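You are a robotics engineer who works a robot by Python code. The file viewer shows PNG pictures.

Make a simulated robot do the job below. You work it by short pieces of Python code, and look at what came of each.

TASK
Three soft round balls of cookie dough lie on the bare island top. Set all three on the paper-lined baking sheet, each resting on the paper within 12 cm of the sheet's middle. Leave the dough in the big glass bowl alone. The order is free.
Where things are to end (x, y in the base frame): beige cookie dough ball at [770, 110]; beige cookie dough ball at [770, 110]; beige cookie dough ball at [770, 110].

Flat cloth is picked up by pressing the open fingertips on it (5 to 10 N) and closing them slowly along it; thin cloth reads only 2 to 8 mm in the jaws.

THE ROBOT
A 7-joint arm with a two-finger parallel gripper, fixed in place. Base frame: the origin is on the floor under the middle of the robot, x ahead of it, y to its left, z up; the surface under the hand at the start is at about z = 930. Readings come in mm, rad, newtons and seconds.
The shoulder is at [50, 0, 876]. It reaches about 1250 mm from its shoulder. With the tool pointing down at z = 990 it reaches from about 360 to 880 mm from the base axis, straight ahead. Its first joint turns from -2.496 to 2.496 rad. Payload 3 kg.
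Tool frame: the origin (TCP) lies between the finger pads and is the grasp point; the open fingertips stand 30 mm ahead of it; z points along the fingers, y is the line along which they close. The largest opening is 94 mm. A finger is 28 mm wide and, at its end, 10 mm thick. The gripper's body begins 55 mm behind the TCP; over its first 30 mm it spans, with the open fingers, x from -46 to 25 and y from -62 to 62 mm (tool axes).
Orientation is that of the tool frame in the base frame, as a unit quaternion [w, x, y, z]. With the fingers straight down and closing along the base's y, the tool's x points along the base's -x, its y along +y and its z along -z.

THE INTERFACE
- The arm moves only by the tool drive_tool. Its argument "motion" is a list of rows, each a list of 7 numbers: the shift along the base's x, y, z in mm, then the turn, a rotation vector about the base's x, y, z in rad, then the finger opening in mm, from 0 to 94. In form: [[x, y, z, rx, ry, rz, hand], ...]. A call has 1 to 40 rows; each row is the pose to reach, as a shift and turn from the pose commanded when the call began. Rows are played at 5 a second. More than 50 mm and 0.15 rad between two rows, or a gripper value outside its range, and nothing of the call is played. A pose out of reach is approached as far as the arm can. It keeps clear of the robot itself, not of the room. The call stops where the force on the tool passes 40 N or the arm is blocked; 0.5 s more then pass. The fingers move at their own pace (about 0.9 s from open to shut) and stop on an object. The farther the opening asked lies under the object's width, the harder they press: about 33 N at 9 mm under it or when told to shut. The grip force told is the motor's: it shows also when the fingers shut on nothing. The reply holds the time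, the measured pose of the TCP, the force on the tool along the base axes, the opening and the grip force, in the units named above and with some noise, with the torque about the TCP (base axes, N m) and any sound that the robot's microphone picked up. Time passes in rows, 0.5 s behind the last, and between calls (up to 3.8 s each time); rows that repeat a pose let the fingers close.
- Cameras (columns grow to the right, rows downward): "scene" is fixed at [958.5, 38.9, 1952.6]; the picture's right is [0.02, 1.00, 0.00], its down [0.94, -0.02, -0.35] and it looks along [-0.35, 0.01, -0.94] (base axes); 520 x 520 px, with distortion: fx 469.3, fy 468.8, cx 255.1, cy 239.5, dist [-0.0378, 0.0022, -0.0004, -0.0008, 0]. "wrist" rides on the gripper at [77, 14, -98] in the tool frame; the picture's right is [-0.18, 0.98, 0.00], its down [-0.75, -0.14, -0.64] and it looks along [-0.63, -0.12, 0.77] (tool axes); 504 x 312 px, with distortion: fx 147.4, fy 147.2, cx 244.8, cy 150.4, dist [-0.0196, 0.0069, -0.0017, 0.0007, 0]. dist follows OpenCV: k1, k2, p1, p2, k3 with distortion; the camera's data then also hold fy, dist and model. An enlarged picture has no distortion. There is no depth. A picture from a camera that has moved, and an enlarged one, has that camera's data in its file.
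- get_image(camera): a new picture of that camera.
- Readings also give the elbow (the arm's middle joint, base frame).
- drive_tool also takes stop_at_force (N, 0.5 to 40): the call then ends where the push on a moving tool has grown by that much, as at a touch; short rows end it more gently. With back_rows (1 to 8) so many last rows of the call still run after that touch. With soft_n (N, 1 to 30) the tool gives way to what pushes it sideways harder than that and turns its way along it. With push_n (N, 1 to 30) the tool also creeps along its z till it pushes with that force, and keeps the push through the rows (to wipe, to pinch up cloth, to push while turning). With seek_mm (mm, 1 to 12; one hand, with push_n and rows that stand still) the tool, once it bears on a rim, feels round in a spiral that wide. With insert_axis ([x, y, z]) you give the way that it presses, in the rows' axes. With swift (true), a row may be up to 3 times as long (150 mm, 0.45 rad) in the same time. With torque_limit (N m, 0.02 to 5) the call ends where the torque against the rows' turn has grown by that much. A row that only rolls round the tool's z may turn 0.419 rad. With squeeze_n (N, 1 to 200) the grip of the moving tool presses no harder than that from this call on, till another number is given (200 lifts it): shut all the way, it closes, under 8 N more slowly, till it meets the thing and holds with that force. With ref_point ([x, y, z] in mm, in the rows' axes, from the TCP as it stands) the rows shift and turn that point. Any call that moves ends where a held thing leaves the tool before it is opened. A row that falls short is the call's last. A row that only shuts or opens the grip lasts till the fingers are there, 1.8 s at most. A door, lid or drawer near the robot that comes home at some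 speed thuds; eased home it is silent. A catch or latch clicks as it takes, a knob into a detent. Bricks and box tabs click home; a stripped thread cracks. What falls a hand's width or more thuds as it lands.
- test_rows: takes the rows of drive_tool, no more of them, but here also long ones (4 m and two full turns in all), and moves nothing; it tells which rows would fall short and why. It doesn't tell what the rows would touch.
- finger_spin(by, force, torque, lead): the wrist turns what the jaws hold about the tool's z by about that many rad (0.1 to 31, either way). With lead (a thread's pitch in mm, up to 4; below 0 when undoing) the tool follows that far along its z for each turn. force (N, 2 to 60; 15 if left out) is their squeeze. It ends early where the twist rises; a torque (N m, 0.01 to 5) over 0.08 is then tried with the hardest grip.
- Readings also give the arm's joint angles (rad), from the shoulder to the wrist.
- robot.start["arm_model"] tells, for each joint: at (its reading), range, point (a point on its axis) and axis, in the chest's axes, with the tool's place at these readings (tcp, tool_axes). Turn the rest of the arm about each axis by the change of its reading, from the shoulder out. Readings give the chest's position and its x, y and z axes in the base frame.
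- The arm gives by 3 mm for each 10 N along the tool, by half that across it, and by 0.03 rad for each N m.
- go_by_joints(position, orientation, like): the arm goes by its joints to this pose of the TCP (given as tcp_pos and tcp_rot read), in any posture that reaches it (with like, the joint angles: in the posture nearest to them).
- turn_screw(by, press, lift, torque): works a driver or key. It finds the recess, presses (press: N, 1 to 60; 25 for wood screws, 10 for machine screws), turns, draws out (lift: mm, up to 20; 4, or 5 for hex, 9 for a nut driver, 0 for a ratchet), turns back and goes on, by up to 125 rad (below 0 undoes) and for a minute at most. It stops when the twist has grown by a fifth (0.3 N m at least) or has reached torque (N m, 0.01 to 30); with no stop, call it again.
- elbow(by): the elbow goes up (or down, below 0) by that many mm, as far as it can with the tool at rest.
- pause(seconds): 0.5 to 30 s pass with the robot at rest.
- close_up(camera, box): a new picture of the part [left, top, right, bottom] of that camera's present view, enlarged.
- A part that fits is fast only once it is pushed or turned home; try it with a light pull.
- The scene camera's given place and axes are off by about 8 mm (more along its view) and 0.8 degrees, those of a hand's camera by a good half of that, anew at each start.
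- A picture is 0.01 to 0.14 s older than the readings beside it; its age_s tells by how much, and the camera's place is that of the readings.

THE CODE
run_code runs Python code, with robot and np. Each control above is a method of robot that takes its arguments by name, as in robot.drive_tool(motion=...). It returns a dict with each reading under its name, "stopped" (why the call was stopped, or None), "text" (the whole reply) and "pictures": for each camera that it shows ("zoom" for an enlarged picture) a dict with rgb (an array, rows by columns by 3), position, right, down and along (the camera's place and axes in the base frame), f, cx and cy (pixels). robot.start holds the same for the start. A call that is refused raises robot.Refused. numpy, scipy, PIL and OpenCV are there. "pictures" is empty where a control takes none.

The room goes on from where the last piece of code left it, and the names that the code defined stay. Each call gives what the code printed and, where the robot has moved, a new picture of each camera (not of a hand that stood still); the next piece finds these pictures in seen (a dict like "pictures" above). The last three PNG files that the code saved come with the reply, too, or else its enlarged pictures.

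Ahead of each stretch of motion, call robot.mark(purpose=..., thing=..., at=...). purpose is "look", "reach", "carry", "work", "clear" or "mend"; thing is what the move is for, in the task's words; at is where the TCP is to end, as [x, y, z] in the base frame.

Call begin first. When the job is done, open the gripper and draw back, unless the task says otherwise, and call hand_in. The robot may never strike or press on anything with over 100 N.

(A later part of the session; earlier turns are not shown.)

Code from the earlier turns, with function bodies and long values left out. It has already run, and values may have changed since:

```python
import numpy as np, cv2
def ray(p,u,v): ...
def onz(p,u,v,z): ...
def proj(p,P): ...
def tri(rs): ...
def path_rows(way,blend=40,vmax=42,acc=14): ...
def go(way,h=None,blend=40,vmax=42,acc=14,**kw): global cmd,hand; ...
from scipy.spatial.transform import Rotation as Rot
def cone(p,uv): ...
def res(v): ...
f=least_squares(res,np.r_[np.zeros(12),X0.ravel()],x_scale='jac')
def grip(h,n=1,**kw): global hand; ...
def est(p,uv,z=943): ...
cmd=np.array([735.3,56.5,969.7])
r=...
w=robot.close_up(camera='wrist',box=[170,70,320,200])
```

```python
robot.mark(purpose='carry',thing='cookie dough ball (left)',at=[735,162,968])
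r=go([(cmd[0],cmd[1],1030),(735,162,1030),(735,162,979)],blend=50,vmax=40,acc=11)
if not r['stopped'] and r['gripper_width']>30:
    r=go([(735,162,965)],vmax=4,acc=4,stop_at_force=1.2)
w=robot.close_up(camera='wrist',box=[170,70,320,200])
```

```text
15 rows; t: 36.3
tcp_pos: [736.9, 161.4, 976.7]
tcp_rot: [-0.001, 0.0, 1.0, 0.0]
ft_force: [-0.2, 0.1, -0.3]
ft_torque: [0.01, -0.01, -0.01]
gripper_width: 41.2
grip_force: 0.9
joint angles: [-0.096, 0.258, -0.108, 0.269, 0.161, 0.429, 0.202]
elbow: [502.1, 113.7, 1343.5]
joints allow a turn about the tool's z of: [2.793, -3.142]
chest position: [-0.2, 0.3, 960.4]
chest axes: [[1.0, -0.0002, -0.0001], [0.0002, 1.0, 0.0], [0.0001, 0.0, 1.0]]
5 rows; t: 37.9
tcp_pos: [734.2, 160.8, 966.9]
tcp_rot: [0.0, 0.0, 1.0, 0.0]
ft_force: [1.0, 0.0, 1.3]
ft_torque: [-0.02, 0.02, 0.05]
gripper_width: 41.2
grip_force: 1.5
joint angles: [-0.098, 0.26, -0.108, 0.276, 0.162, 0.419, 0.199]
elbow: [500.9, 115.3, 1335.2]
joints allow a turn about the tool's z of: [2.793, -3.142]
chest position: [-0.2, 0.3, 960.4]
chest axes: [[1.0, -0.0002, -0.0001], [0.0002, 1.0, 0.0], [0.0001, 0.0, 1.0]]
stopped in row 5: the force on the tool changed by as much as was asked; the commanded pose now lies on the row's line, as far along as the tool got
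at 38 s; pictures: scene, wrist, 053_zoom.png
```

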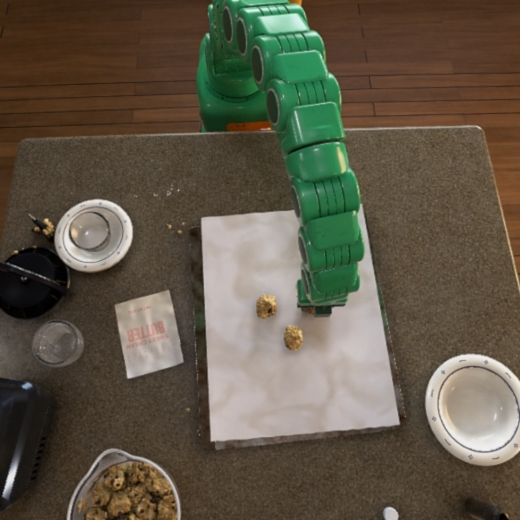

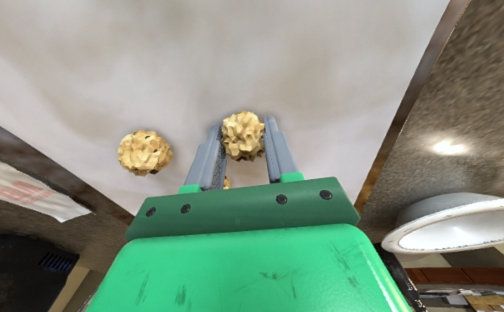

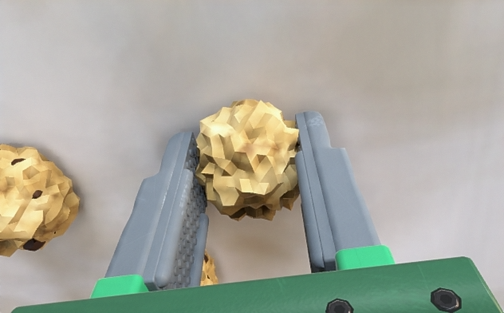

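```python
robot.mark(purpose='clear',thing='cookie dough ball (left)',at=[630,150,1110])
r=grip(74)
if r['gripper_width']>60:
    r=go([(cmd[0],cmd[1],1060),(630,150,1110)],blend=45)
zf=robot.close_up(camera='scene',box=[160,170,440,460])['pictures']['zoom']
zg=robot.close_up(camera='scene',box=[235,265,345,375])['pictures']['zoom']
def sc(rr,z):
    o,d=rr;o=o+f.x[6:9];d=Rot.from_rotvec(f.x[9:12]).apply(d);return o+d*(z-o[2])/d[2]
mid=np.mean([sc(ray(zf,*uv),935) for uv in [(62,102),(375,76),(449,460),(81,502)]],axis=0);print('sheet middle',mid)
for uv in [(148,195),(274,343),(380,190)]:
    P=sc(cone(zg,uv)[0],948);print(np.round(P),np.linalg.norm(P[:2]-[770,110]),np.linalg.norm(P[:2]-mid[:2]))
```

```text
t: 38.5
tcp_pos: [734.2, 160.9, 967.0]
tcp_rot: [0.0, 0.0, 1.0, 0.0]
ft_force: [0.2, 0.7, 0.3]
mean force: [-0.16, 0.26, -0.03]
ft_torque: [0.0, -0.03, 0.0]
gripper_width: 73.7
grip_force: 0.2
joint angles: [-0.098, 0.26, -0.108, 0.276, 0.162, 0.419, 0.201]
elbow: [500.9, 115.3, 1335.2]
joints allow a turn about the tool's z of: [2.793, -3.142]
chest position: [-0.2, 0.3, 960.4]
chest axes: [[1.0, -0.0002, -0.0001], [0.0002, 1.0, 0.0], [0.0001, 0.0, 1.0]]
8 rows; t: 40.4
tcp_pos: [631.2, 149.8, 1106.5]
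tcp_rot: [0.001, 0.0, 1.0, 0.001]
ft_force: [0.2, 0.1, 0.4]
ft_torque: [0.0, -0.04, 0.02]
gripper_width: 73.7
grip_force: 0.1
joint angles: [-0.129, 0.143, -0.098, 0.326, 0.18, 0.466, 0.182]
elbow: [383.1, 102.8, 1447.3]
joints allow a turn about the tool's z of: [2.967, -3.491]
chest position: [-0.2, 0.3, 960.4]
chest axes: [[1.0, -0.0002, -0.0001], [0.0002, 1.0, 0.0], [0.0001, 0.0, 1.0]]
sheet middle [768.72964446 108.05038535 935.        ]
[737.  57. 948.] 62.412326777233126 60.08591608496059
[806. 112. 948.] 35.8236338043129 37.252833440111196
[734. 163. 948.] 64.26083219469058 65.21233958331982
at 40 s; pictures: scene, wrist, 057_zoom.png, 058_zoom.png
```

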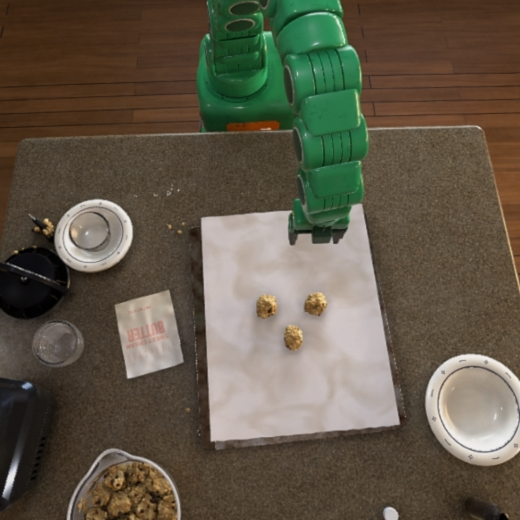

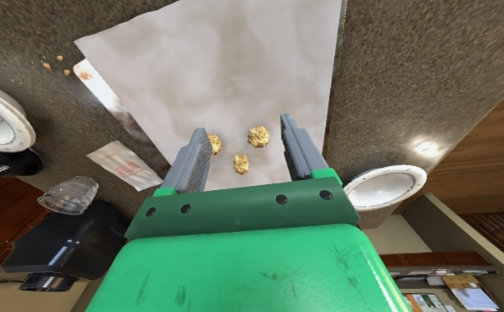

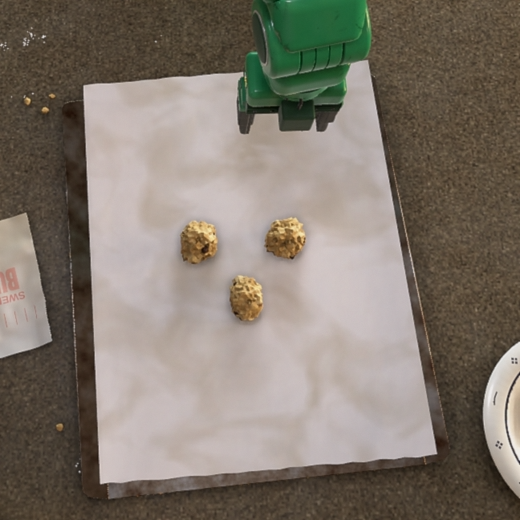

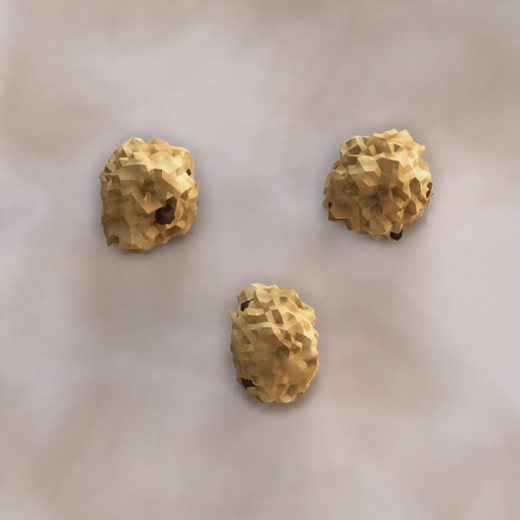

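Request:
hand_in()

```text
Handed in.
```

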